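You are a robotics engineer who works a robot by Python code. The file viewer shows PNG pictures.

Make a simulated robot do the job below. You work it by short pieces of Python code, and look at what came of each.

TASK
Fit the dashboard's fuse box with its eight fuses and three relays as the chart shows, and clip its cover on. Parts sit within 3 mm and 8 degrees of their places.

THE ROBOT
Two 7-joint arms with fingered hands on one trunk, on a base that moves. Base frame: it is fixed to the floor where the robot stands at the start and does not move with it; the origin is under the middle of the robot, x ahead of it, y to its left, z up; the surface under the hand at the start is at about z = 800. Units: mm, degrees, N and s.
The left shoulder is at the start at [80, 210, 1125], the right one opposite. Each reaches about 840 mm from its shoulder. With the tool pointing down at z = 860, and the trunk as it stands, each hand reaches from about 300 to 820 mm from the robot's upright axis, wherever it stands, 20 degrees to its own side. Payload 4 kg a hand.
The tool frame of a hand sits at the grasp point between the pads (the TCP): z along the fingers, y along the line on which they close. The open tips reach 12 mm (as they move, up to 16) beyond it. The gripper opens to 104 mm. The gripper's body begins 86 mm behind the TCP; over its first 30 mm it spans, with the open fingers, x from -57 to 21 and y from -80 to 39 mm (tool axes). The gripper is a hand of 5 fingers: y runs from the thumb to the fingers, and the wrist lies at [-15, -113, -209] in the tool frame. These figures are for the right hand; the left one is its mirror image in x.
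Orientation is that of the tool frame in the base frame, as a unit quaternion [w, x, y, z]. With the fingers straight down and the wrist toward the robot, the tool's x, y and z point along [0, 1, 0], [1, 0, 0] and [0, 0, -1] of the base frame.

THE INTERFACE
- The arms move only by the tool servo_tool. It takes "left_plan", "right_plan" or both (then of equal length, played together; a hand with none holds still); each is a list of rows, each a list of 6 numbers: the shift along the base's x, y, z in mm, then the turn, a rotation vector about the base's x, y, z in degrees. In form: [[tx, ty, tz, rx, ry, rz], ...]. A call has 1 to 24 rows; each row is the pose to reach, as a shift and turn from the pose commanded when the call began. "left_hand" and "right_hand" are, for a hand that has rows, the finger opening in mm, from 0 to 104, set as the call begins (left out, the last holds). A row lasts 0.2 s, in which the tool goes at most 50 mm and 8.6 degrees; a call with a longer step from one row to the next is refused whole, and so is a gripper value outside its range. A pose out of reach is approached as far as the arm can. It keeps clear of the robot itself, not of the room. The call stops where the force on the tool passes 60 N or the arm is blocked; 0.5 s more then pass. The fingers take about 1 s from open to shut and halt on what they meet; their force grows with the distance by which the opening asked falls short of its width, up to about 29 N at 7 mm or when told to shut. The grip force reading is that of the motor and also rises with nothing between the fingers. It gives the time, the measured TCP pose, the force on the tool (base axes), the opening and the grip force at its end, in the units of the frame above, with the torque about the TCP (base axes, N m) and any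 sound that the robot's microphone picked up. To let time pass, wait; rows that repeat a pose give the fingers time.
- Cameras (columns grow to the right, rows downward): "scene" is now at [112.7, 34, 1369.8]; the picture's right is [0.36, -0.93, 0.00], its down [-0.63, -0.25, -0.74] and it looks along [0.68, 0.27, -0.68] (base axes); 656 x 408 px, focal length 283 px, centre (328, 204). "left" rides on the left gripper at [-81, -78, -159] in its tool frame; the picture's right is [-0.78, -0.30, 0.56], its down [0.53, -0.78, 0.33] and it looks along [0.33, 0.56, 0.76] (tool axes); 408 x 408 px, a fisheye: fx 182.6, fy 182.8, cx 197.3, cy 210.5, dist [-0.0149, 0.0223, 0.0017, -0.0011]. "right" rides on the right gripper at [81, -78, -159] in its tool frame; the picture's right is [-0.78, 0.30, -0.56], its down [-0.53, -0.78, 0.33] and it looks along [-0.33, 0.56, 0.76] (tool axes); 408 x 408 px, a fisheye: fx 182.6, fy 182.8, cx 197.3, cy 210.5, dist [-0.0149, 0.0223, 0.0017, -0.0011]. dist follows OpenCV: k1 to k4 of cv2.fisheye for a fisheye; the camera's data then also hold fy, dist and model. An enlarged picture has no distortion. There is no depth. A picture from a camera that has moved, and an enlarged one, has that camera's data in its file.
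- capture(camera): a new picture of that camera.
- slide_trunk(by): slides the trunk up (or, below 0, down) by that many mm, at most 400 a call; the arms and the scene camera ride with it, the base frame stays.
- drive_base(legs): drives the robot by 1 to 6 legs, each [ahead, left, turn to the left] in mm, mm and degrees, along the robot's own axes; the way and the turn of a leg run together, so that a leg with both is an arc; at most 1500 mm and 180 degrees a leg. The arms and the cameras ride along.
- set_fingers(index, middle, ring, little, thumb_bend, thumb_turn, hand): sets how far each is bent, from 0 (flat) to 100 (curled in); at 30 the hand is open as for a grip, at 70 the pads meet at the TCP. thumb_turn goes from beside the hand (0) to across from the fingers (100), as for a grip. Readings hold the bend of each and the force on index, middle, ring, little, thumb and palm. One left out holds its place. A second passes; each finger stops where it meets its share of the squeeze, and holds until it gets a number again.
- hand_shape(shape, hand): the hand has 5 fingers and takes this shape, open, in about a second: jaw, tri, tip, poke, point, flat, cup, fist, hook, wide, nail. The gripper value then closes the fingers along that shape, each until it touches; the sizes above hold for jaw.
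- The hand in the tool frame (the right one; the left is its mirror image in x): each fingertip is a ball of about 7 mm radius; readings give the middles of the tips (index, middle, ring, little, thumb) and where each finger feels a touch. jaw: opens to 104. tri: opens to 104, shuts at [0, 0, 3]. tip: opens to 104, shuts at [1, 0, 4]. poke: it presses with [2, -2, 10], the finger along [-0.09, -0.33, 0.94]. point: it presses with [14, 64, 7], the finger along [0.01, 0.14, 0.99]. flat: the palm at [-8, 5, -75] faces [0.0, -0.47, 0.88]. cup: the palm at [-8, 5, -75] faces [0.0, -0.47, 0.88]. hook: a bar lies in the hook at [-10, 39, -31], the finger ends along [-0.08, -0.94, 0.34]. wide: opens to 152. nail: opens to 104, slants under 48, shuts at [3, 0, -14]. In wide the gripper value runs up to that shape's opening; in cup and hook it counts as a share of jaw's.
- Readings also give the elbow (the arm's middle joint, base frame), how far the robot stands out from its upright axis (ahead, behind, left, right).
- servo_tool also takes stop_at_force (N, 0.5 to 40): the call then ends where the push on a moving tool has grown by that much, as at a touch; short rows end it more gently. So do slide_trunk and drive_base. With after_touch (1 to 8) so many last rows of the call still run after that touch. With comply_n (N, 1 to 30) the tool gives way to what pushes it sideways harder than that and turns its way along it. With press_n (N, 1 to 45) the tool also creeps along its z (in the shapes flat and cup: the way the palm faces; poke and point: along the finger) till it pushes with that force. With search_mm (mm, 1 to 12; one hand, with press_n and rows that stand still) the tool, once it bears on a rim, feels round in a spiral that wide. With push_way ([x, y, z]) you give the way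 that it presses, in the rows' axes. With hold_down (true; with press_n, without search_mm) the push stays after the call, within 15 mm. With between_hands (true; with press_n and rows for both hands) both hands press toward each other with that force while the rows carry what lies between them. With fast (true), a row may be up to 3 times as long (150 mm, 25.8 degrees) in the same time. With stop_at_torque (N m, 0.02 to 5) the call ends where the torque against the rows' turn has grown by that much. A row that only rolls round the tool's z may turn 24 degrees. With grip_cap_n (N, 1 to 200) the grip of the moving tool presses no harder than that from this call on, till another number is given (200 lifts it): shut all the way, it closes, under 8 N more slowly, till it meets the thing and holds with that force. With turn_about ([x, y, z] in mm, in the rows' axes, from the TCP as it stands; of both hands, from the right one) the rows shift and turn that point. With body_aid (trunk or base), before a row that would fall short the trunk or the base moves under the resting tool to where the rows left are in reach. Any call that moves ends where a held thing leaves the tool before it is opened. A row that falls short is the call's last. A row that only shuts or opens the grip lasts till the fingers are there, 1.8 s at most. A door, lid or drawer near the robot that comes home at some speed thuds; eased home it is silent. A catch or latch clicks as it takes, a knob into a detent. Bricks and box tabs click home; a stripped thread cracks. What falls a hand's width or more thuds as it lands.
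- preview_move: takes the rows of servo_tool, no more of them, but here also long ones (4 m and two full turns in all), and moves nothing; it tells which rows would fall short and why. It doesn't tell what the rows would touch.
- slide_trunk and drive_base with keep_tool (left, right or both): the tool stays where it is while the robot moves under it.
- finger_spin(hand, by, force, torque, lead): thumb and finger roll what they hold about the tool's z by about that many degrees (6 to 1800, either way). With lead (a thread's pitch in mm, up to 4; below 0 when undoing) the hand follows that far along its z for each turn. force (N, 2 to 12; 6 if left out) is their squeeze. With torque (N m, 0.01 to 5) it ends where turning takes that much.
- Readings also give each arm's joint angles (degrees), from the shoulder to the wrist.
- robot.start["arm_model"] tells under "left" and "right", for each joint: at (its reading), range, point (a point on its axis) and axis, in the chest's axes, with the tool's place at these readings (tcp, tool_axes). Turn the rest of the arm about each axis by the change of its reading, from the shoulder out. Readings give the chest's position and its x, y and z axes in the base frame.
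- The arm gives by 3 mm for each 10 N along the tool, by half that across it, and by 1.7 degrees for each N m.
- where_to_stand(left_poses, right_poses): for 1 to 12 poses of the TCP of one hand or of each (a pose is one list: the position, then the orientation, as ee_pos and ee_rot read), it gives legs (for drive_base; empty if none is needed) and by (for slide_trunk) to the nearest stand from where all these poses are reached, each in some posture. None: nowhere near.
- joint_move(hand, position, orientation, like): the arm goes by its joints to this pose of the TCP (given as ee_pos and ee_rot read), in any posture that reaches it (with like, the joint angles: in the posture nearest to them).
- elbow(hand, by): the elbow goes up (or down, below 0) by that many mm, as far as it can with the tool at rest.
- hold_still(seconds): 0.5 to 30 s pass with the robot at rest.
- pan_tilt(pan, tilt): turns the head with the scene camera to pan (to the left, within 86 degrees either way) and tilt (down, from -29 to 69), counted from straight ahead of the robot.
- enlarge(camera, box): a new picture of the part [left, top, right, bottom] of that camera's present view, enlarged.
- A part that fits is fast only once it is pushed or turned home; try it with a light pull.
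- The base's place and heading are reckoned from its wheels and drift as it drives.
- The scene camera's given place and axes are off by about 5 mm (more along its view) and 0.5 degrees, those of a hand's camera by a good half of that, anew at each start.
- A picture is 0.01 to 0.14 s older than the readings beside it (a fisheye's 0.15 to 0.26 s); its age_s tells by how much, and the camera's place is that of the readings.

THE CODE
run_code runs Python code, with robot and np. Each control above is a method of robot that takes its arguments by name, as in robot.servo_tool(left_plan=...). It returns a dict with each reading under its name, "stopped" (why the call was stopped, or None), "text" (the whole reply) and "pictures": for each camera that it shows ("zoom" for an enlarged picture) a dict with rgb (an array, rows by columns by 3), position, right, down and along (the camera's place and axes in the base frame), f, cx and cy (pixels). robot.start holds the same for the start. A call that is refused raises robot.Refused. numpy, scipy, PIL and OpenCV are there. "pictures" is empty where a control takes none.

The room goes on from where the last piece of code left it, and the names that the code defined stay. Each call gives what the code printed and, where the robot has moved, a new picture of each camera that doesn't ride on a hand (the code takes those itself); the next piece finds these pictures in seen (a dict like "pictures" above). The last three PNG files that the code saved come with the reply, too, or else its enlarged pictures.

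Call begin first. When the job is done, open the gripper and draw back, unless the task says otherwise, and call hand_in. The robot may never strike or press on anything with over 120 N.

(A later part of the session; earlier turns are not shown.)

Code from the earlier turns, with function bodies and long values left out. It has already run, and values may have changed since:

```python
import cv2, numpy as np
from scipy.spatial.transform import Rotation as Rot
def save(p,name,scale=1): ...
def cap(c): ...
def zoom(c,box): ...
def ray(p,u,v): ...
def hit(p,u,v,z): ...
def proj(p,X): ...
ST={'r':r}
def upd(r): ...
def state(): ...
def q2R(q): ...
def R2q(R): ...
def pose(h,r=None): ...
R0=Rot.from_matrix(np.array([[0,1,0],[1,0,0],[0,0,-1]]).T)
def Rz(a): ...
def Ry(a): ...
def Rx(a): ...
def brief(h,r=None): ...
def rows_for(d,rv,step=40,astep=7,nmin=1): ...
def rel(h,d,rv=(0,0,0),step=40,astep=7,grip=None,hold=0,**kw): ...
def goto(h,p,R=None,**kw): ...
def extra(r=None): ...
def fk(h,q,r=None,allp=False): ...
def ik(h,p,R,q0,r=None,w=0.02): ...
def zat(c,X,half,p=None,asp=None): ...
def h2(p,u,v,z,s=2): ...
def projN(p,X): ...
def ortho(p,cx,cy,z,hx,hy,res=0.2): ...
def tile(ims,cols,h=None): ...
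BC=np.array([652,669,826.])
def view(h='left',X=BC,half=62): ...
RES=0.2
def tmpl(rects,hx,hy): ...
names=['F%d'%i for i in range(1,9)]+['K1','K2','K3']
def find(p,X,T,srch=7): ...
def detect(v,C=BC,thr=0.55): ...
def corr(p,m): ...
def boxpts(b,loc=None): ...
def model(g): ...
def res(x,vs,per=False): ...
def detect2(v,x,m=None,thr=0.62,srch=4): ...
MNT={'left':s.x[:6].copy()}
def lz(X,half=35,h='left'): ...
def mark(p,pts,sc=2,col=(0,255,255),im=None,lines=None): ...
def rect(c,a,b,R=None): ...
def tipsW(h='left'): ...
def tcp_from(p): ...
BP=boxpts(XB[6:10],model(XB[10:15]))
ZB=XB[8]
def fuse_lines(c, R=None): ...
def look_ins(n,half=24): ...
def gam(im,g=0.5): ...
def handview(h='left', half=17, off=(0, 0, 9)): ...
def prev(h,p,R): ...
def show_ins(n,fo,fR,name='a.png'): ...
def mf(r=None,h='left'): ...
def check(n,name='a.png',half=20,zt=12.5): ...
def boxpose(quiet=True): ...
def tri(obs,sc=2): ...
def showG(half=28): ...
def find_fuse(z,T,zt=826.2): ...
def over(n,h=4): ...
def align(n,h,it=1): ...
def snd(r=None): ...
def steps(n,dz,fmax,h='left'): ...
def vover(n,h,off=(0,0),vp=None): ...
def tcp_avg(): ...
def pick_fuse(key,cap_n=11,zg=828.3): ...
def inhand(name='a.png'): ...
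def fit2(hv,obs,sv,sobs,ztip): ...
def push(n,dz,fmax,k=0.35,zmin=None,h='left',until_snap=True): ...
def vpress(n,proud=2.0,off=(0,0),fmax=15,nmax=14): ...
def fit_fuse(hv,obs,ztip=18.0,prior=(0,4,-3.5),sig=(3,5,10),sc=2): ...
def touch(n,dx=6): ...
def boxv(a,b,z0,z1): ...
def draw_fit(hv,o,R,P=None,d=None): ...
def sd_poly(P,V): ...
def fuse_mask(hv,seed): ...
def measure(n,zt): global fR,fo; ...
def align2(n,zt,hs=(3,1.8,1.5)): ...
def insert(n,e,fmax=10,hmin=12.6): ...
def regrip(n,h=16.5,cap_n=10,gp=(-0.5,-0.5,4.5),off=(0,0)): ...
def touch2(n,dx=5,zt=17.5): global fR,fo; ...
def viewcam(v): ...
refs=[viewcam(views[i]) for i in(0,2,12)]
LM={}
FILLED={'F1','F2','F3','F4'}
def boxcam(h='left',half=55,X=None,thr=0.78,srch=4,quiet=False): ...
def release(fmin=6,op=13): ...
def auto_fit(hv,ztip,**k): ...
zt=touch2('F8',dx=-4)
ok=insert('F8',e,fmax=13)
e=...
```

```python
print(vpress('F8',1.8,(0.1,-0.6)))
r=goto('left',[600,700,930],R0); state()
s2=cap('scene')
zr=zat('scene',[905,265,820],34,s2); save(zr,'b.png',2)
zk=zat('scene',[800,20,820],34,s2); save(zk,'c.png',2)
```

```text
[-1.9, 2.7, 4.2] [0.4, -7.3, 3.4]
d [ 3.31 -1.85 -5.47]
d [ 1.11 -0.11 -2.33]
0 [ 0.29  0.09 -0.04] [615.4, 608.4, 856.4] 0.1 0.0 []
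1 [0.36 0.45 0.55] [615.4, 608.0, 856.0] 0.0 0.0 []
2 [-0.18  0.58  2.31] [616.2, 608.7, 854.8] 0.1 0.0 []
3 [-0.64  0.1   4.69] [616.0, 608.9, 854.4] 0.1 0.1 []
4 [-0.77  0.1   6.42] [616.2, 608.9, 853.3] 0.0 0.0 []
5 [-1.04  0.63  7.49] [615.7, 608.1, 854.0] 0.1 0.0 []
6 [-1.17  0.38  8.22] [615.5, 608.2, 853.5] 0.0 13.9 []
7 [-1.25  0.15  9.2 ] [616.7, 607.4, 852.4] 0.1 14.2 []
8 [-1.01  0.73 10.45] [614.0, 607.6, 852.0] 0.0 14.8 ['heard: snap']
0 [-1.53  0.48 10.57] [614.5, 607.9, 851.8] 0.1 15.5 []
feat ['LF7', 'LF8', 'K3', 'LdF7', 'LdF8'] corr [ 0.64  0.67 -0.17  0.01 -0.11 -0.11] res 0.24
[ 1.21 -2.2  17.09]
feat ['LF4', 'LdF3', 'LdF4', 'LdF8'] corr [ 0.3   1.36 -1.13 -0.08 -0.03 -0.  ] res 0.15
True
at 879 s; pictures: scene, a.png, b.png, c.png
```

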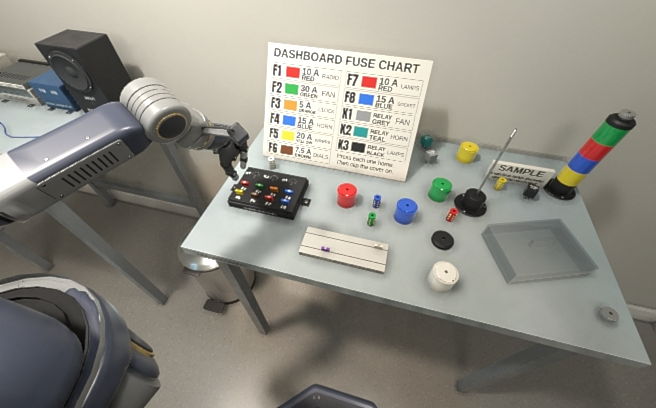

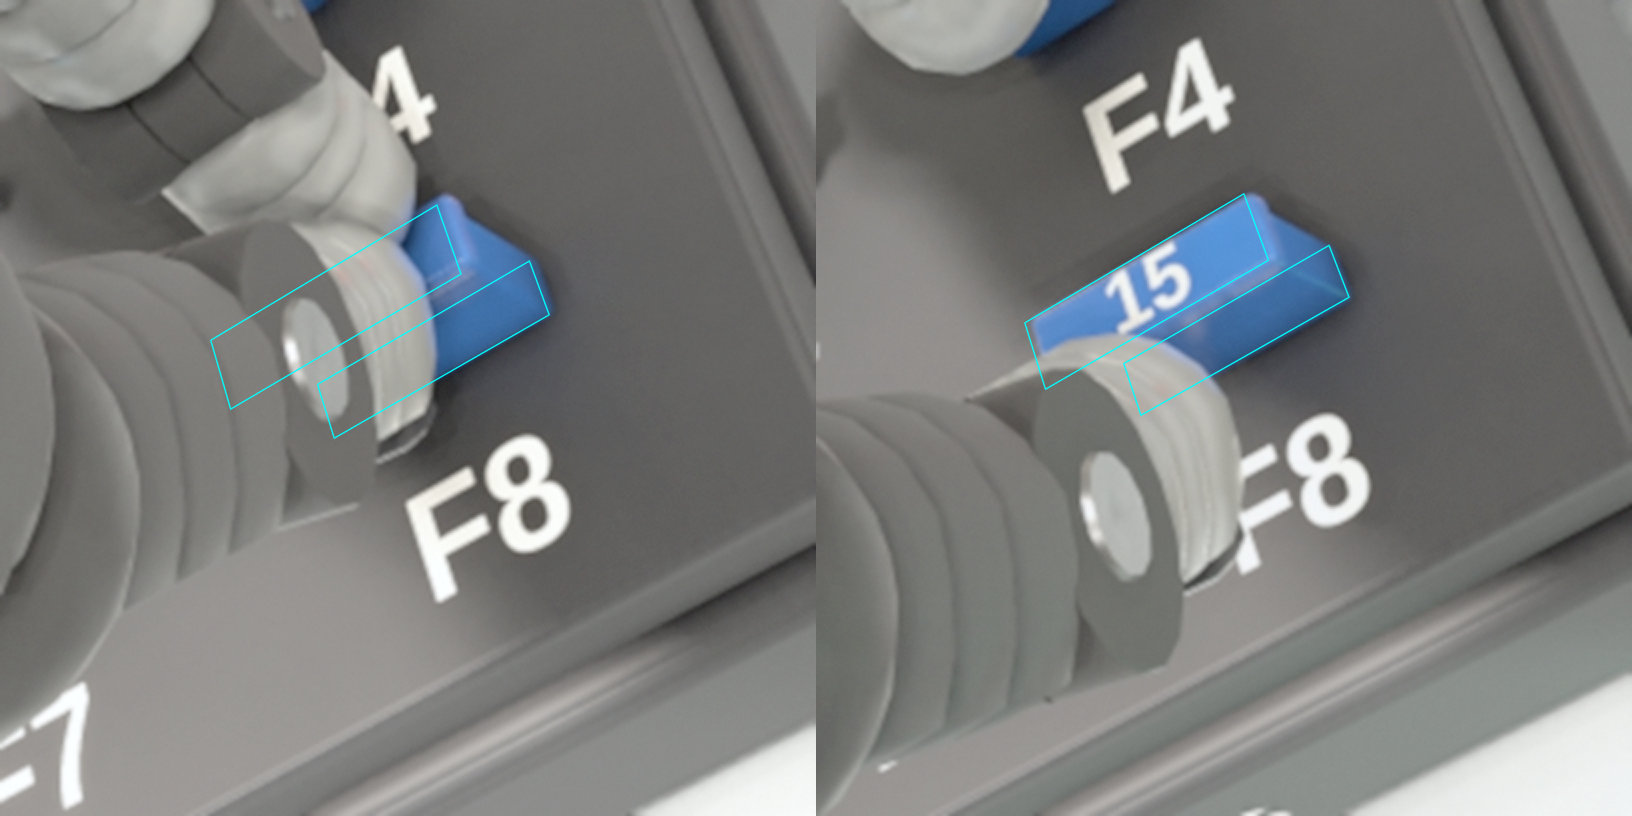

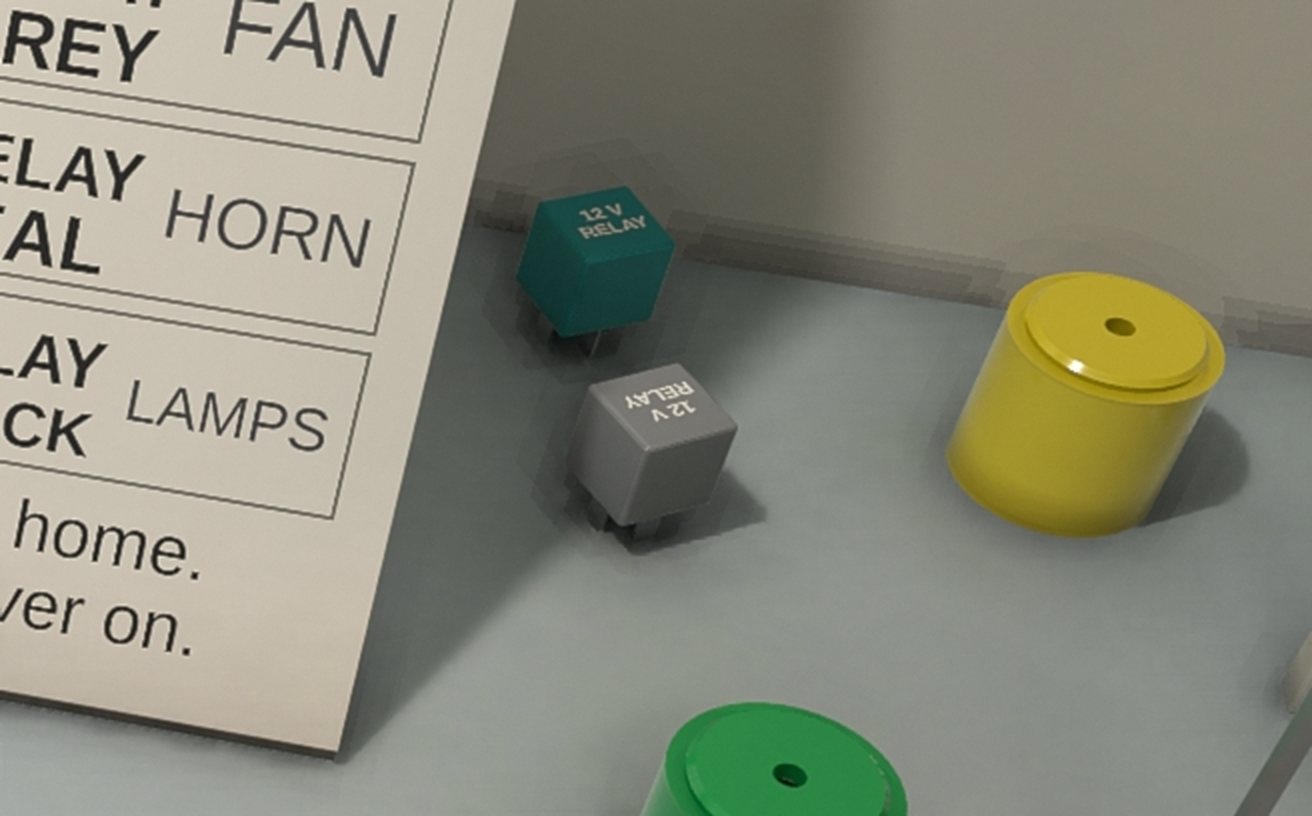

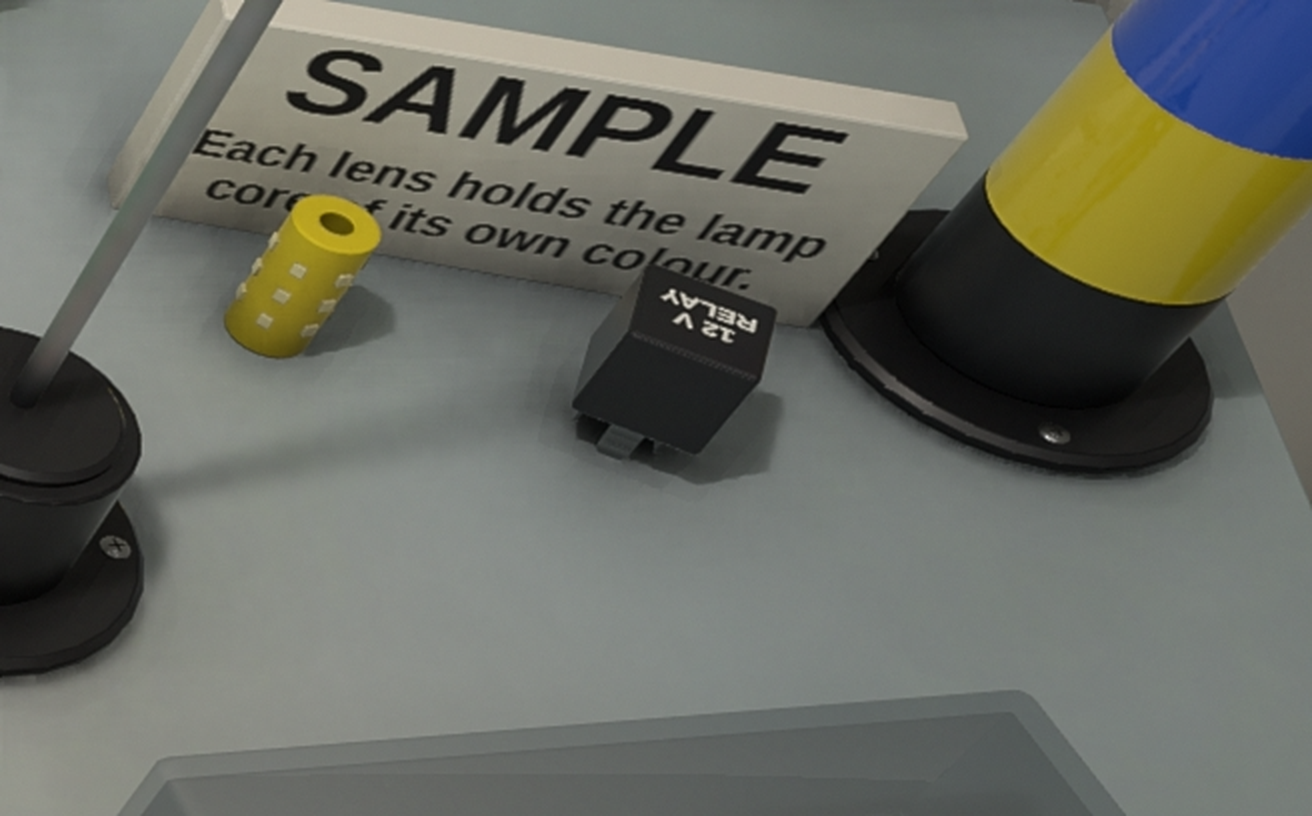

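```python
sv=[]
for pos,R in (([640,470,960],Ry(-20)*R0),([620,300,980],Ry(-20)*R0)):
    r=goto('left',[pos[0],600,pos[2]],R0) if not sv else None
    r=goto('left',pos,R,hold=2); brief('left'); extra(); state(); p=cap('left'); sv.append(dict(p=p,a=corr(zat('left',[850,260,900],75,p),MNT['left']),b=corr(zat('left',[790,40,900],75,p),MNT['left'])))
save(tile([mark(v['a'],[]) for v in sv],2),'a.png'); save(tile([mark(v['b'],[]) for v in sv],2),'b.png')
```

```text
left pos [641.2 471.5 961.1] rot [ -0.08 -19.95   0.08] F [-1.1 -0.7  0. ] w 19.3 gf 0.0 stop None
  >> left joints allow a turn about the tool's z of: [40.0, -100.0]
left pos [619.1 296.6 983.1] rot [ -0.08 -19.95   0.08] F [-0.4 -1.  -0.1] w 19.3 gf 0.2 stop None
  >> left joints allow a turn about the tool's z of: [220.0, -110.0]
at 884 s; pictures: scene, a.png, b.png
```

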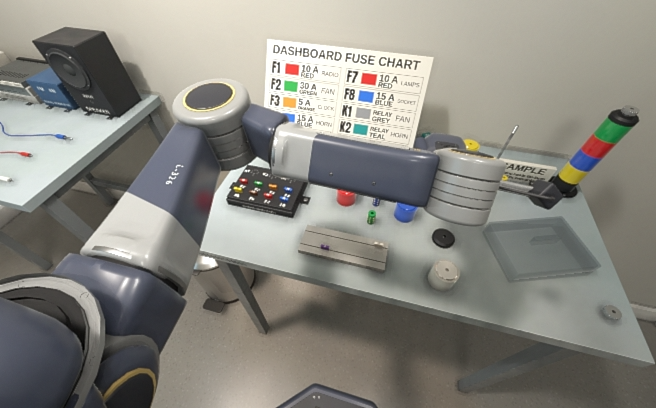

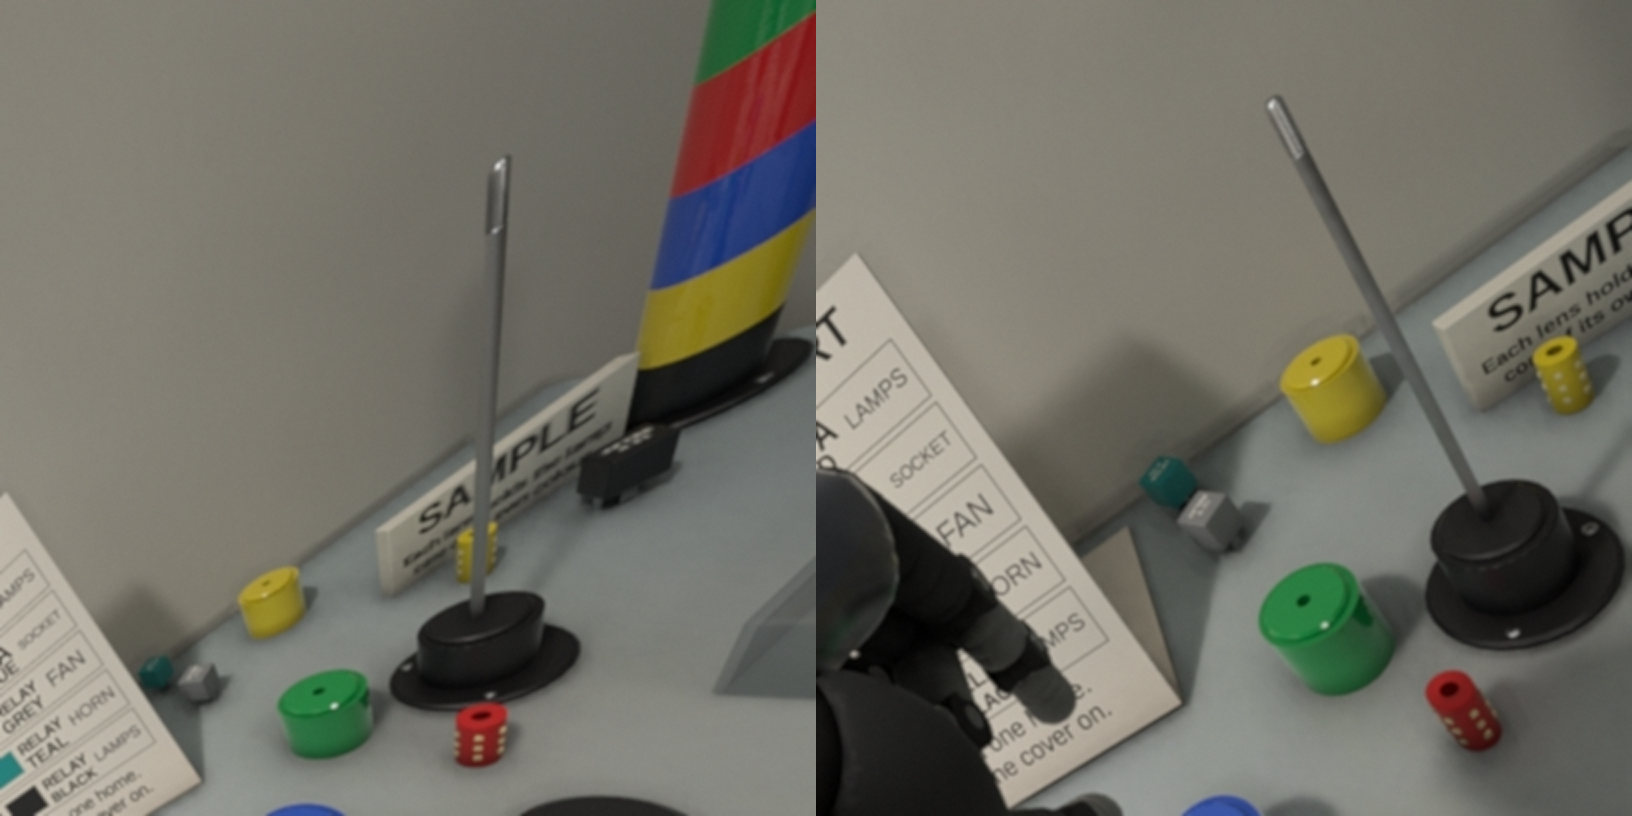

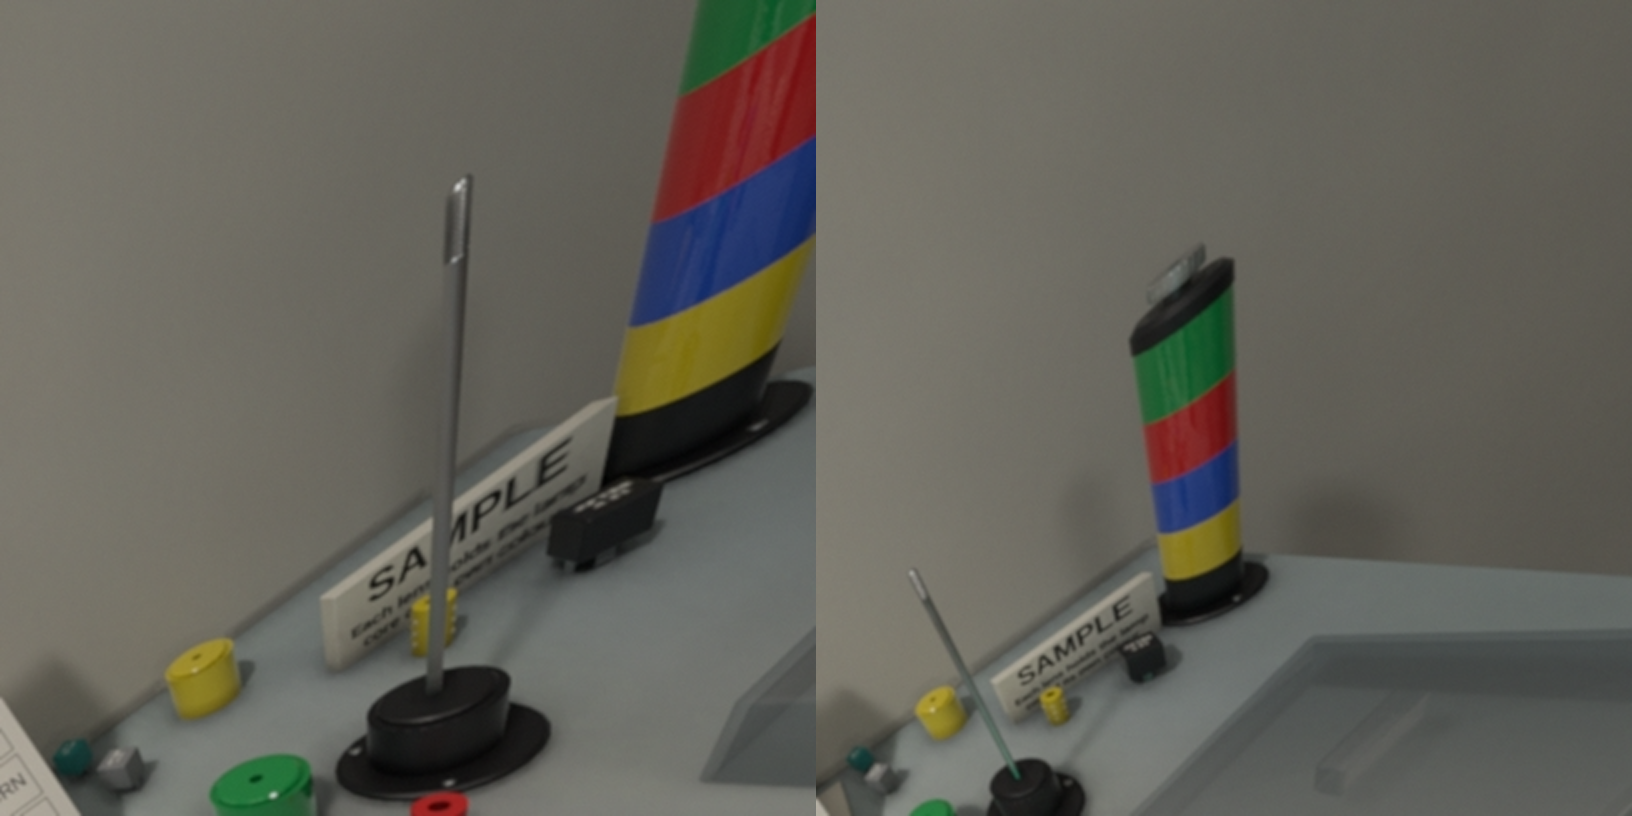

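```python
a0,a1=sv[0]['a'],sv[1]['a']; b0,b1=sv[0]['b'],sv[1]['b']
o_=lambda u,v:(u-816,v)
for n,ob in dict(rodtop=[(a0,(502,158)),(a1,o_(1275,98))],rodbase=[(a0,(478,610)),(a1,o_(1484,510))],chartTR=[(a0,(8,492)),(a1,o_(856,253))],chartBR=[(a0,(202,782)),(a1,o_(1181,705))],
   signTL=[(a0,(388,531)),(a1,o_(1445,330))],signBL=[(a0,(391,595)),(a1,o_(1482,410))],signTR=[(b0,(618,400)),(b1,o_(1153,578))],ylens=[(a0,(267,582)),(a1,o_(1317,361))],glens=[(a0,(319,691)),(a1,o_(1303,601))],redlamp=[(a0,(482,716)),(a1,o_(1449,690))],
   teal=[(a0,(150,664)),(a1,o_(1158,470))],grey=[(a0,(192,672)),(a1,o_(1198,506))],black=[(b0,(604,497)),(b1,o_(1139,642))]).items(): print(n,*tri(ob))
print('plate corner',h2(a1,1130-816,527,803),'ylamp',h2(a1,1555-816,350,838),'tower base',h2(b1,1205-816,600,810))
for n,zz,pts in (('teal',zr,[(541,201),(627,186),(675,244),(592,265)]),('grey',zr,[(591,382),(682,363),(738,428),(649,448)]),('black',zk,[(652,266),(776,307),(758,376),(632,336)])):
    P=np.array([h2(zz,*uv,838) for uv in pts]); print(n,P.mean(0),[np.linalg.norm(P[i]-P[i-1]).round(1) for i in range(4)],np.degrees(np.arctan2(*(P[0]+P[1]-P[2]-P[3])[[1,0]])))
print('back edge',h2(zr,800,280,803),h2(zr,1300,355,803),'sign',h2(zk,815,326,803),h2(zk,130,212,803),h2(zr,340,752,803))
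print(fk('left',ST['r']['left_joint angles'],allp=True))
```

```text
rodtop [ 755.84  158.63 1031.29] 0.6558556202084722
rodbase [752.89 160.03 844.91] 0.25872027650696444
chartTR [ 941.75  330.46 1061.44] 0.242719752526909
chartBR [788.72 331.32 803.43] 0.03992757243815401
signTL [869.97 114.53 853.91] 0.8351069034486335
signBL [871.08 114.51 796.2 ] 1.1311228672047966
signTR [866.64 -32.48 853.57] 1.5040111235559
ylens [942.88 165.32 840.93] 0.7906272598999333
glens [766.66 242.35 843.21] 0.46903411828139085
redlamp [691.82 212.14 832.78] 0.322963592215196
teal [970.97 285.49 829.53] 0.9761593827006037
grey [900.54 270.3  832.14] 0.7396495777966473
black [827.41  10.41 830.98] 0.3326835097337258
plate corner [971.91 327.77 803.  ] ylamp [825.4   88.55 838.  ] tower base [851.09 -59.79 810.  ]
teal [952.57 282.57 838.  ] [np.float64(26.7), np.float64(23.7), np.float64(24.4), np.float64(23.8)] 29.942549794001028
grey [884.87 267.4  838.  ] [np.float64(25.2), np.float64(24.3), np.float64(24.8), np.float64(23.6)] 32.82535044315247
black [809.87  17.65 838.  ] [np.float64(24.4), np.float64(23.8), np.float64(23.6), np.float64(23.8)] -19.00118847049375
back edge [991.01 226.   803.  ] [991.56 102.75 803.  ] sign [855.1  -31.31 803.  ] [854.54 113.4  803.  ] [786.68 327.66 803.  ]
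[array([ 177.09,  579.78, 1186.51]), array([ 177.04,  580.05, 1116.51]), array([ 266.82,  582.17, 1122.45]), array([ 475.84,  607.2 , 1135.75]), array([ 449.68,  512.69, 1136.68]), array([ 436.46,  309.21, 1141.56]), array([ 495.19,  309.28, 1103.54]), array([614.89, 294.43, 984.18])]
at 884 s; pictures: none, as the robot has not moved
```

```python
r=goto('left',[600,560,1000],Ry(-10)*R0); r=goto('left',[470,760,1000],R0); brief('left'); print(r['left_elbow'],r['left_joint angles'],r['stands out'])
r=upd(robot.hand_shape(shape='tri',hand='left')); r=rel('left',[0,0,0],grip=38,hold=3); print(r['left_fingertips'])
def Rg(yaw,tau=0): return Rz(yaw)*Ry(-tau)*R0
ps=[[968,285,828]+R2q(Rg(30,8)),[898,270,828]+R2q(Rg(33,5)),[824,12,828]+R2q(Rg(-19,8)),[687,721,850]+R2q(R0),[687,617,850]+R2q(R0),[530,660,828]+R2q(R0)]
w_=robot.where_to_stand(left_poses=[list(map(float,p)) for p in ps]); print({k:v for k,v in w_.items() if k in('legs','by')},snd(w_))
r=upd(robot.drive_base(legs=[[0,-230,0]])); print(r['robot x, y, heading'],r['stopped'])
robot.pan_tilt(pan=0,tilt=62)
```

```text
left pos [ 465.7  764.7 1003.2] rot [-0.08 -0.57  0.  ] F [-0.3  0.2  0.6] w 19.3 gf 0.1 stop None
[112.5, 867.3, 1045.1] [99.3, 78.6, -57.6, 117.4, 84.5, -87.5, 13.7] [479.0, 270.0, 554.0, 533.0]
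[[-8.4, 26.6, 4.2], [8.2, 26.0, 4.0], [25.1, -7.1, -54.1], [36.2, -7.4, -62.6], [0.2, -27.4, 2.5]]
{'legs': [[225.0, -150.0, 0.0]], 'by': 0.0} ['legs: [[225.0, -150.0, 0.0]]', 'by: 0.0']
[97.2, 148.1, -0.4] None
at 894 s; pictures: scene
```

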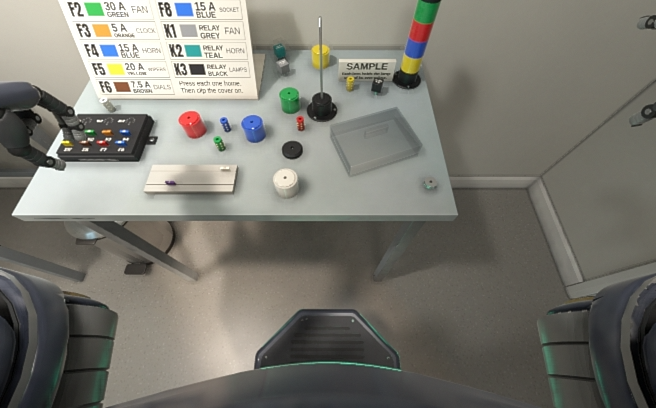

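```python
s3=cap('scene')
for n,(u,v,z_) in dict(legR=(379,278,0),legL=(193,277,0),legRtop=(418,222,760),edge=(330,215,800),b1=(300,310,200),b2=(355,310,200),b3=(398,352,200),b4=(258,352,200)).items(): print(n,hit(s3,u,v,z_))
for bx,by in((230,150),(260,150),(260,200),(290,200)):
  for dz in(0,-60):
    rr=dict(ST['r']); rr['chest position']=np.array([bx,by,1125+dz]); out=[]
    for p_ in ps:
        q,e_=ik('left',np.array(p_[:3]),q2R(p_[3:]),[30,70,-70,70,40,-80,0],rr); out.append((round(e_),round(q[3])))
    print(bx,by,dz,out)
```

```text
legR [506.04 -92.31   0.  ]
legL [514.81 780.03   0.  ]
legRtop [450.35 -53.03 760.  ]
edge [449.25 142.7  800.  ]
b1 [340.05 253.32 200.  ]
b2 [339.08  45.24 200.  ]
b3 [ 197.55 -100.48  200.  ]
b4 [199.89 396.57 200.  ]
230 150 0 [(0, 38), (0, 59), (0, 63), (0, 71), (0, 92), (0, 102)]
230 150 -60 [(0, 41), (0, 62), (0, 66), (0, 72), (0, 94), (0, 104)]
260 150 0 [(0, 50), (0, 68), (0, 70), (0, 75), (0, 97), (0, 104)]
260 150 -60 [(0, 53), (0, 71), (0, 73), (0, 77), (0, 98), (0, 106)]
260 200 0 [(0, 44), (0, 62), (0, 60), (0, 87), (0, 105), (0, 114)]
260 200 -60 [(0, 48), (0, 65), (0, 63), (0, 88), (0, 107), (0, 117)]
290 200 0 [(0, 55), (0, 71), (0, 67), (0, 91), (0, 110), (0, 116)]
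290 200 -60 [(0, 58), (0, 73), (0, 70), (0, 92), (0, 112), (2, 118)]
at 894 s; pictures: none, as the robot has not moved
```

```python
r=upd(robot.drive_base(legs=[[150,0,0]])); print(r['robot x, y, heading'],r['stopped'],snd()); brief('left'); brief('right')
robot.pan_tilt(pan=15,tilt=50)
FILLED|={'F%d'%i for i in range(1,9)}
BP0={k:v.copy() for k,v in BP.items()}; LM0=dict(LM)
r=goto('left',[590,720,940],R0,hold=2); brief('left'); print(r['left_joint angles'],r['left_elbow']); state()
p=cap('left'); w=corr(zat('left',BC,60,p),MNT['left']); save(ortho(w,*BC[:2],ZB,75,100,0.2),'a.png')
for n in('K1','K2','K3','LF4','LF8','LF7','LF3','LK3'):
    Y,s_=find(w,LM[n][0],LM[n][1],12); print(n,None if Y is None else Y-LM[n][0],s_)
```

```text
[242.2, 145.0, -0.3] None []
left pos [ 612.1  539.  1001.3] rot [ 0.08 -0.24  0.16] F [-0.1 -0.4  0.8] w 38.6 gf 0.1 stop None
right pos [ 662.7 -253.6 1100.3] rot [ -0.08 -34.82  -0.08] F [-0.7 -0.5 -0.5] w 103.9 gf 0.0 stop None
left pos [586.3 720.1 939.5] rot [ 0.24 -0.41  0.16] F [-0.5  0.5  0.4] w 38.6 gf 0.0 stop None
[98.4, 61.6, -45.3, 87.6, 71.9, -94.4, -28.1] [271.0, 610.7, 959.8]
K1 [-3.65  3.54  0.  ] 0.8296789
K2 [-3.48  3.6   0.  ] 0.8458374
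K3 [-3.29  3.62  0.  ] 0.866734
LF4 [-3.16  3.55  0.  ] 0.9887277
LF8 [-3.12  3.5   0.  ] 0.98320866
LF7 [-3.21  3.49  0.  ] 0.97814864
LF3 [-3.27  3.53  0.  ] 0.98219585
LK3 [-3.37  3.6   0.  ] 0.9930077
at 900 s; pictures: scene, a.png
```

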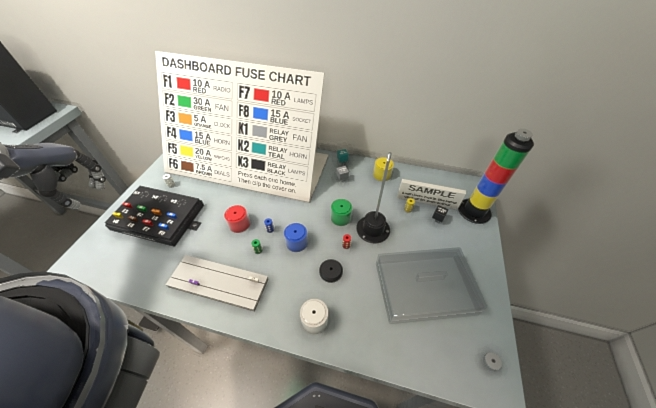

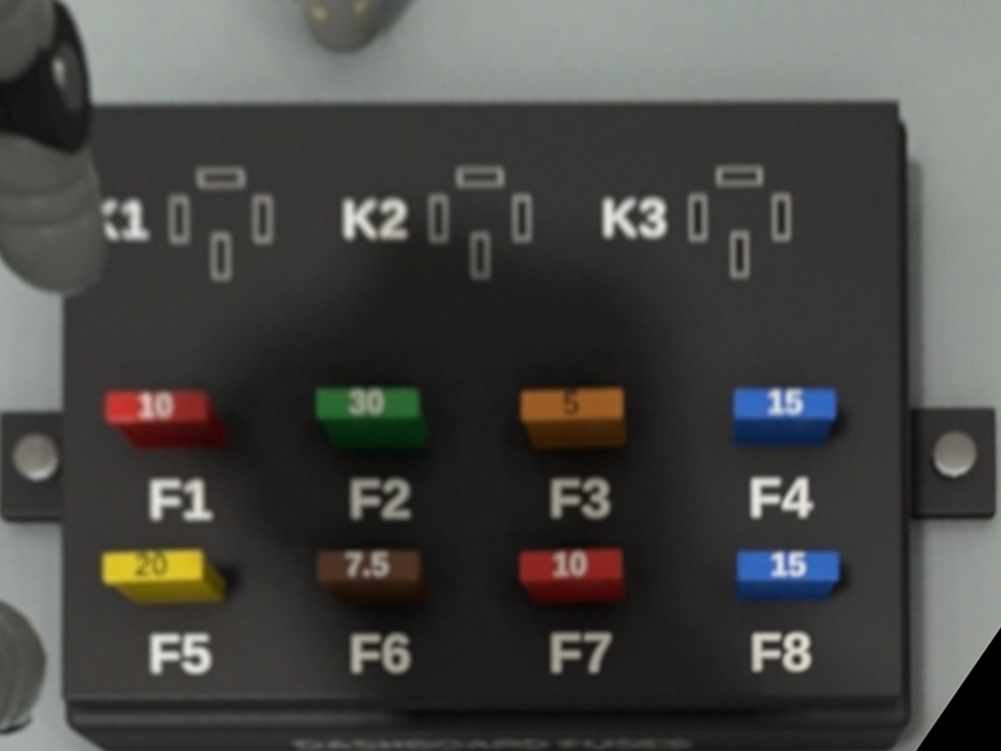

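```python
def shift_box(d,yaw=0):
    global BP,LM,BC
    c0=np.array([651.06,669.44,ZB]); f=lambda X: c0+Rz(yaw).apply(X-c0)+[d[0],d[1],0]
    BP={k:f(v) for k,v in BP0.items()}; LM={k:(f(c),T_) for k,(c,T_) in LM0.items()}; BC=f(c0)
shift_box([-3.35,3.55],0.18); BYAW=0.18
SH=np.array([-2.0,3.5,0])
def seg(a,b,st=8): a=np.array(a,float); b=np.array(b,float); n=int(np.linalg.norm(b-a)/st)+2; return a+(b-a)*np.linspace(0,1,n)[:,None]
def cyl(x,y,r_,z0,z1): return np.vstack([seg([x+r_*np.cos(a),y+r_*np.sin(a),z0],[x+r_*np.cos(a),y+r_*np.sin(a),z1]) for a in np.linspace(0,6.28,16)]+[[[x,y,z1]]])
OB=dict(rod=cyl(755,159,4,800,1032),chart=np.vstack([seg([786,y,803],[942,y,1063],5) for y in np.arange(330,745,8)]),tower=cyl(868,-62,27,800,1070),
 wall=np.vstack([seg([1002,y,800],[1002,y,1200]) for y in np.arange(-100,500,10)]),glens=cyl(766,242,25,800,844),ylens=cyl(943,165,25,800,843),sign=np.vstack([seg([868,y,800],[868,y,855],5) for y in np.arange(-33,116,6)]),
 ylamp=cyl(832,86,9,800,834),wlamp=cyl(750,701,9,800,834),rlens=cyl(688,478,25,800,844),blens=cyl(668,335,25,800,844),base=cyl(755,159,25,800,846))
from scipy.spatial import cKDTree
TR={k:cKDTree(v+SH) for k,v in OB.items()}
def spheres(h,q=None,p=None,R=None,op=38,rr=None):
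    S={}; s=1 if h=='left' else -1
    if q is not None:
        P=fk(h,q,rr,True); p,R=fk(h,q,rr)
        S['upper']=(seg(P[1],P[3],15),58); S['fore']=(seg(P[3],P[5],15),48); S['elbow']=(P[3][None],68)
    T_=lambda A: p+R.apply(np.array(A,float)*[s,1,1]); o=op/2+7
    S['wrist']=(T_([[15,-113,-209]]),60); S['neck']=(T_(seg([15,-100,-192],[15,-45,-125])),45)
    S['palm']=(T_(np.vstack([seg([0,y,z],[40,y,z]) for y,z in((-15,-115),(5,-95),(20,-80),(25,-58))])),17)
    S['cam']=(T_([[-81,-78,-159]]),30); S['strut']=(T_(seg([-81,-78,-159],[-20,-90,-175])),14)
    S['thumb']=(T_(np.vstack([seg([0,-o,3],[0,-o-14,-18]),seg([0,-o-14,-18],[0,-50,-70])])),10); S['thenar']=(T_(seg([2,-48,-65],[5,-58,-105])),22)
    S['fing']=(T_(np.vstack([seg([x,o,4],[x,o+7,-15]) for x in(-9,9)]+[seg([x,o+7,-15],[x,o+14,-42]) for x in(-9,9)])),8)
    return S
def clear(h,q=None,p=None,R=None,op=38,rr=None,lim=35):
    S=spheres(h,q,p,R,op,rr); out=[]
    for a,(P,rad) in S.items():
        for b,t_ in TR.items():
            d=t_.query(P)[0].min()-rad
            if d<lim: out.append((round(d),a,b))
    return sorted(out)
def test(p,R,q0=None,op=38):
    q,e_=ik('left',np.array(p,float),R,q0 or ST['r']['left_joint angles']); print(np.round(q),round(e_),'elbow',fk('left',q,None,True)[3].round(),clear('left',q,op=op)[:6]); return q
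def Rr(yaw,rho,tau=0): return Rz(yaw)*Rx(rho)*Ry(-tau)*R0
q0=[40,70,-70,70,60,-80,-20]
for yaw,rho,tau in((33,0,5),(18,0,5),(-57,30,0),(-57,35,0),(-57,22,0)): print('grey',yaw,rho,tau); test([896,273,826],Rr(yaw,rho,tau),q0)
for yaw,rho,tau in((30,0,8),(18,0,8),(25,0,14),(-60,42,0)): print('teal',yaw,rho,tau); test([966,288,826],Rr(yaw,rho,tau),q0)
for yaw,rho,tau in((-19,0,8),(-19,8,8),(-10,0,10),(71,-30,0),(-109,30,0)): print('black',yaw,rho,tau); test([822,15,826],Rr(yaw,rho,tau),q0)
```

```text
grey 33 0 5
[ 13.  64. -67.  64.  16. -87.  76.] 0 elbow [577. 432. 977.] [(-6, 'wrist', 'rod'), (5, 'fore', 'rod'), (15, 'palm', 'chart'), (21, 'neck', 'rod')]
grey 18 0 5
[ 19.  60. -65.  70.  17. -78.  60.] 0 elbow [559. 455. 961.] [(14, 'palm', 'chart'), (22, 'wrist', 'rod'), (24, 'neck', 'chart'), (33, 'fore', 'rod')]
grey -57 30 0
[ 33.  62. -74.  76.  46. -52. -26.] 0 elbow [532. 512. 970.] [(14, 'neck', 'chart'), (15, 'thenar', 'chart'), (28, 'thumb', 'chart')]
grey -57 35 0
[ 33.  60. -76.  79.  38. -50. -23.] 0 elbow [527. 514. 964.] [(18, 'thenar', 'chart'), (21, 'neck', 'chart'), (30, 'thumb', 'chart')]
grey -57 22 0
[ 31.  63. -70.  70.  56. -55. -31.] 0 elbow [540. 507. 976.] [(2, 'neck', 'chart'), (10, 'thenar', 'chart'), (24, 'thumb', 'chart')]
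teal 30 0 8
[  8.  71. -70.  45.  21. -72.  71.] 0 elbow [ 597.  413. 1011.] [(-4, 'fing', 'wall'), (3, 'palm', 'wall'), (26, 'neck', 'chart')]
teal 18 0 8
[ 13.  67. -67.  51.  21. -65.  58.] 0 elbow [585. 435. 994.] [(-3, 'fing', 'wall'), (1, 'palm', 'wall'), (11, 'neck', 'chart')]
teal 25 0 14
[ 11.  66. -69.  53.  11. -69.  71.] 0 elbow [584. 427. 987.] [(-3, 'fing', 'wall'), (8, 'palm', 'wall'), (23, 'neck', 'chart'), (30, 'wrist', 'rod'), (32, 'palm', 'chart')]
teal -60 42 0
[ 27.  64. -75.  62.  43. -38. -34.] 0 elbow [552. 495. 982.] [(-9, 'neck', 'chart'), (6, 'fing', 'wall'), (12, 'palm', 'wall'), (17, 'cam', 'glens'), (18, 'thenar', 'chart'), (26, 'wrist', 'chart')]
black -19 0 8
[ -5.  61. -67.  68.  21. -67.  50.] 0 elbow [581. 349. 965.] [(3, 'fing', 'sign'), (18, 'palm', 'sign'), (22, 'fing', 'tower'), (30, 'palm', 'tower')]
black -19 8 8
[ -9.  64. -70.  65.  19. -71.  51.] 0 elbow [589. 332. 980.] [(5, 'fing', 'sign'), (17, 'fing', 'tower'), (24, 'palm', 'sign'), (24, 'palm', 'tower')]
black -10 0 10
[ -8.  62. -68.  67.  15. -72.  62.] 0 elbow [582. 336. 967.] [(5, 'fing', 'sign'), (23, 'palm', 'sign'), (26, 'fing', 'tower'), (33, 'palm', 'tower')]
black 71 -30 0
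[-31.  70. -70.  39.  17. -98. 146.] 0 elbow [ 572.  229. 1008.] [(18, 'fing', 'sign'), (22, 'cam', 'tower'), (22, 'fing', 'ylamp'), (34, 'thumb', 'tower')]
black -109 30 0
[  2.  63. -64.  58.  78. -55. -78.] 0 elbow [585. 383. 973.] [(-42, 'wrist', 'rod'), (-40, 'fore', 'rod'), (-14, 'neck', 'rod'), (10, 'strut', 'rod'), (16, 'thumb', 'ylamp'), (19, 'cam', 'rod')]
at 900 s; pictures: none, as the robot has not moved
```

```python
def path_ok(p1,R1,op=38,n=6,show=True):
    p0,Ra=pose('left'); q=ST['r']['left_joint angles']; rv=(R1*Ra.inv()).as_rotvec(); worst=[]
    for i in range(1,n+1):
        q,e_=ik('left',p0+(np.array(p1)-p0)*i/n,Rot.from_rotvec(rv*i/n)*Ra,q); worst+=clear('left',q,op=op)[:2]
    worst=sorted(worst)[:3]
    if show: print('  path',worst)
    return worst[0][0] if worst else 99
def safe(p1,R1,m=8,op=38,step=25,**k):
    c=path_ok(p1,R1,op); assert c>=m, 'too close'
    r=goto('left',p1,R1,step=step,astep=5,**k); brief('left'); print('  now',clear('left',r['left_joint angles'],op=op)[:4],r['left_elbow'],snd())
    assert not r['stopped']
    return r
Rq=Rr(-57,35)
safe([640,520,950],Rr(-30,15)); safe([690,400,940],Rq); safe([800,275,915],Rq); safe([880,268,885],Rq,hold=2)
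state(); z=lz([905,275,832],45); save(mark(z,[]),'a.png'); save(ortho(z,930,278,832,75,50,0.15),'b.png'); zg0=z; print(z['position'])
```

```text
path []
left pos [639.9 519.1 955. ] rot [ 14.63  -3.45 -29.92] F [-0.2  0.7  0.4] w 38.6 gf 0.1 stop None
  now [] [323.7, 604.3, 949.4] []
  path []
left pos [692.5 399.1 937.4] rot [ 32.06 -17.32 -55.38] F [-0.2 -0.4 -0.5] w 38.6 gf 0.0 stop None
  now [] [365.1, 585.2, 927.2] []
  path []
left pos [800.5 273.4 914.7] rot [ 32.12 -17.73 -54.99] F [-0.2  0.1 -0.3] w 38.6 gf 0.0 stop None
  now [] [500.6, 536.0, 952.2] []
  path [(27, 'thumb', 'chart'), (28, 'thumb', 'chart'), (29, 'thumb', 'chart')]
left pos [881.  270.7 885.6] rot [ 31.81 -17.23 -55.3 ] F [ 0.2  0.3 -1. ] w 38.6 gf 0.0 stop None
  now [(28, 'thumb', 'chart')] [533.0, 512.8, 960.4] []
[703.81 251.64 972.02]
at 908 s; pictures: scene, a.png, b.png
```

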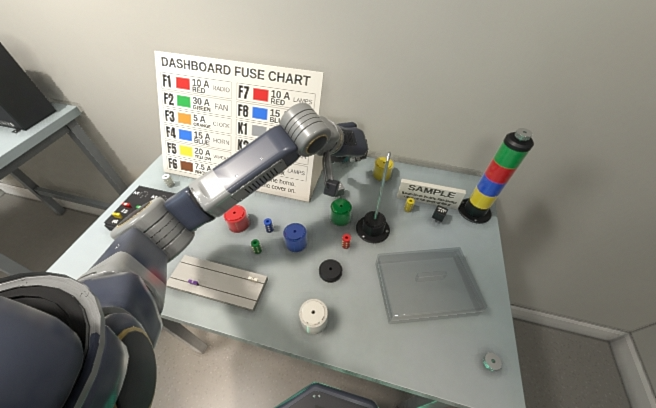

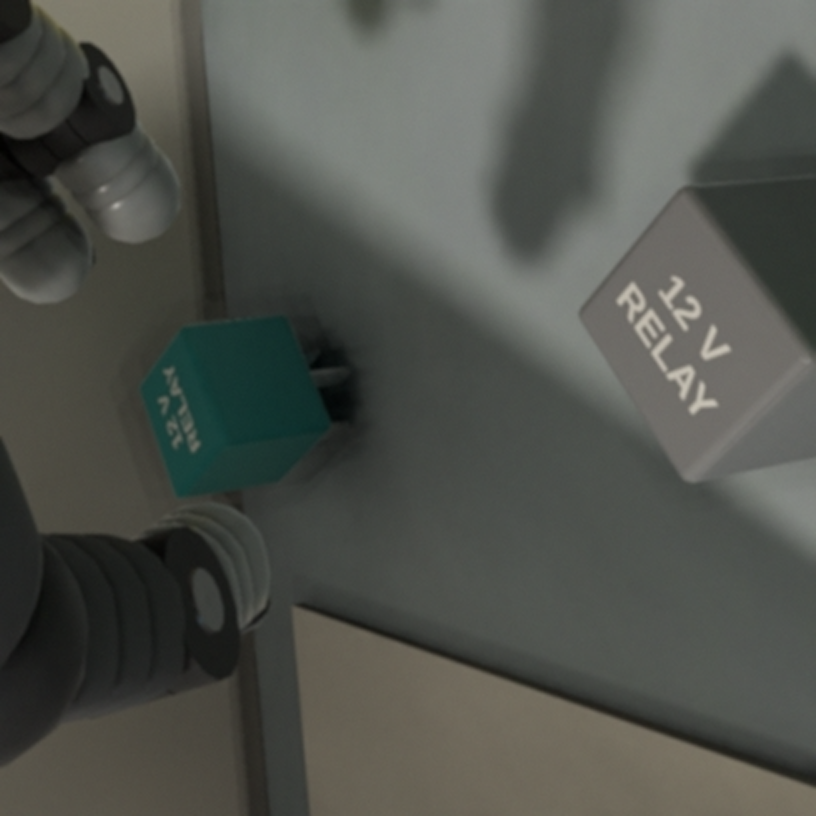

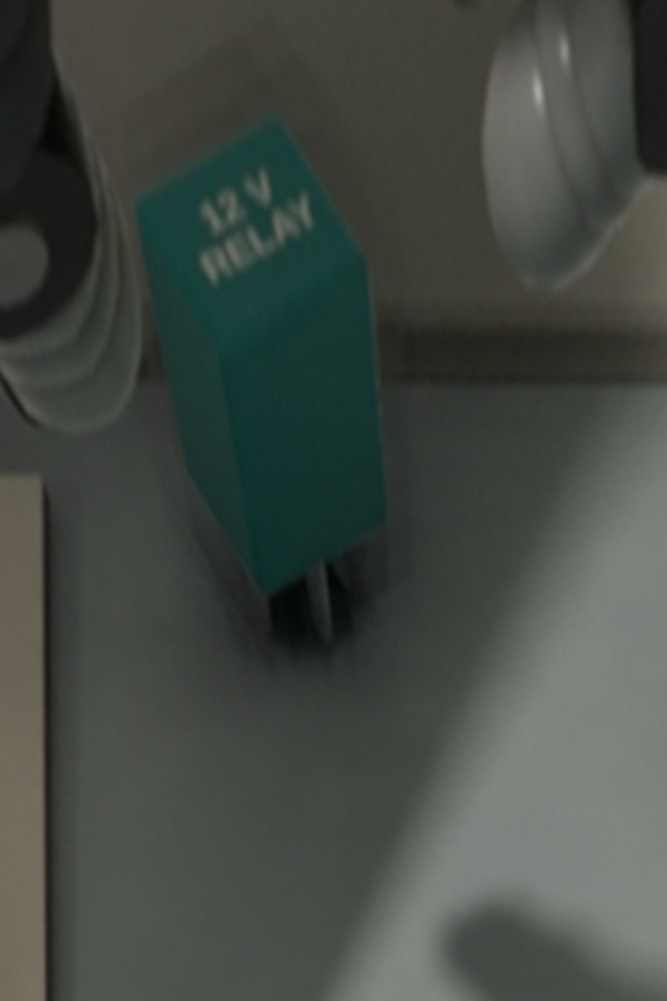

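```python
zg0=lz([905,275,822],50,); zA=lz([896,273,818],22); zT0=lz([966,288,818],20)
safe([900,255,975],Rr(-57,12),hold=2); state()
zB=lz([896,273,818],22); zT1=lz([966,288,818],20); print(zB['position'])
for q in(zA,zB,zT0,zT1): q['rgb']=gam(q['rgb'],0.7)
save(tile([mark(zA,[]),mark(zB,[])],2),'a.png'); save(tile([mark(zT0,[]),mark(zT1,[])],2),'b.png')
```

```text
path [(27, 'thumb', 'chart'), (29, 'thumb', 'chart'), (31, 'thumb', 'chart')]
left pos [899.6 254.  974.5] rot [ 11.17  -6.09 -56.95] F [-0.6 -0.2 -0.2] w 38.6 gf 0.2 stop None
  now [] [588.2, 476.3, 1041.4] []
[ 759.83  258.18 1114.4 ]
at 910 s; pictures: scene, a.png, b.png
```

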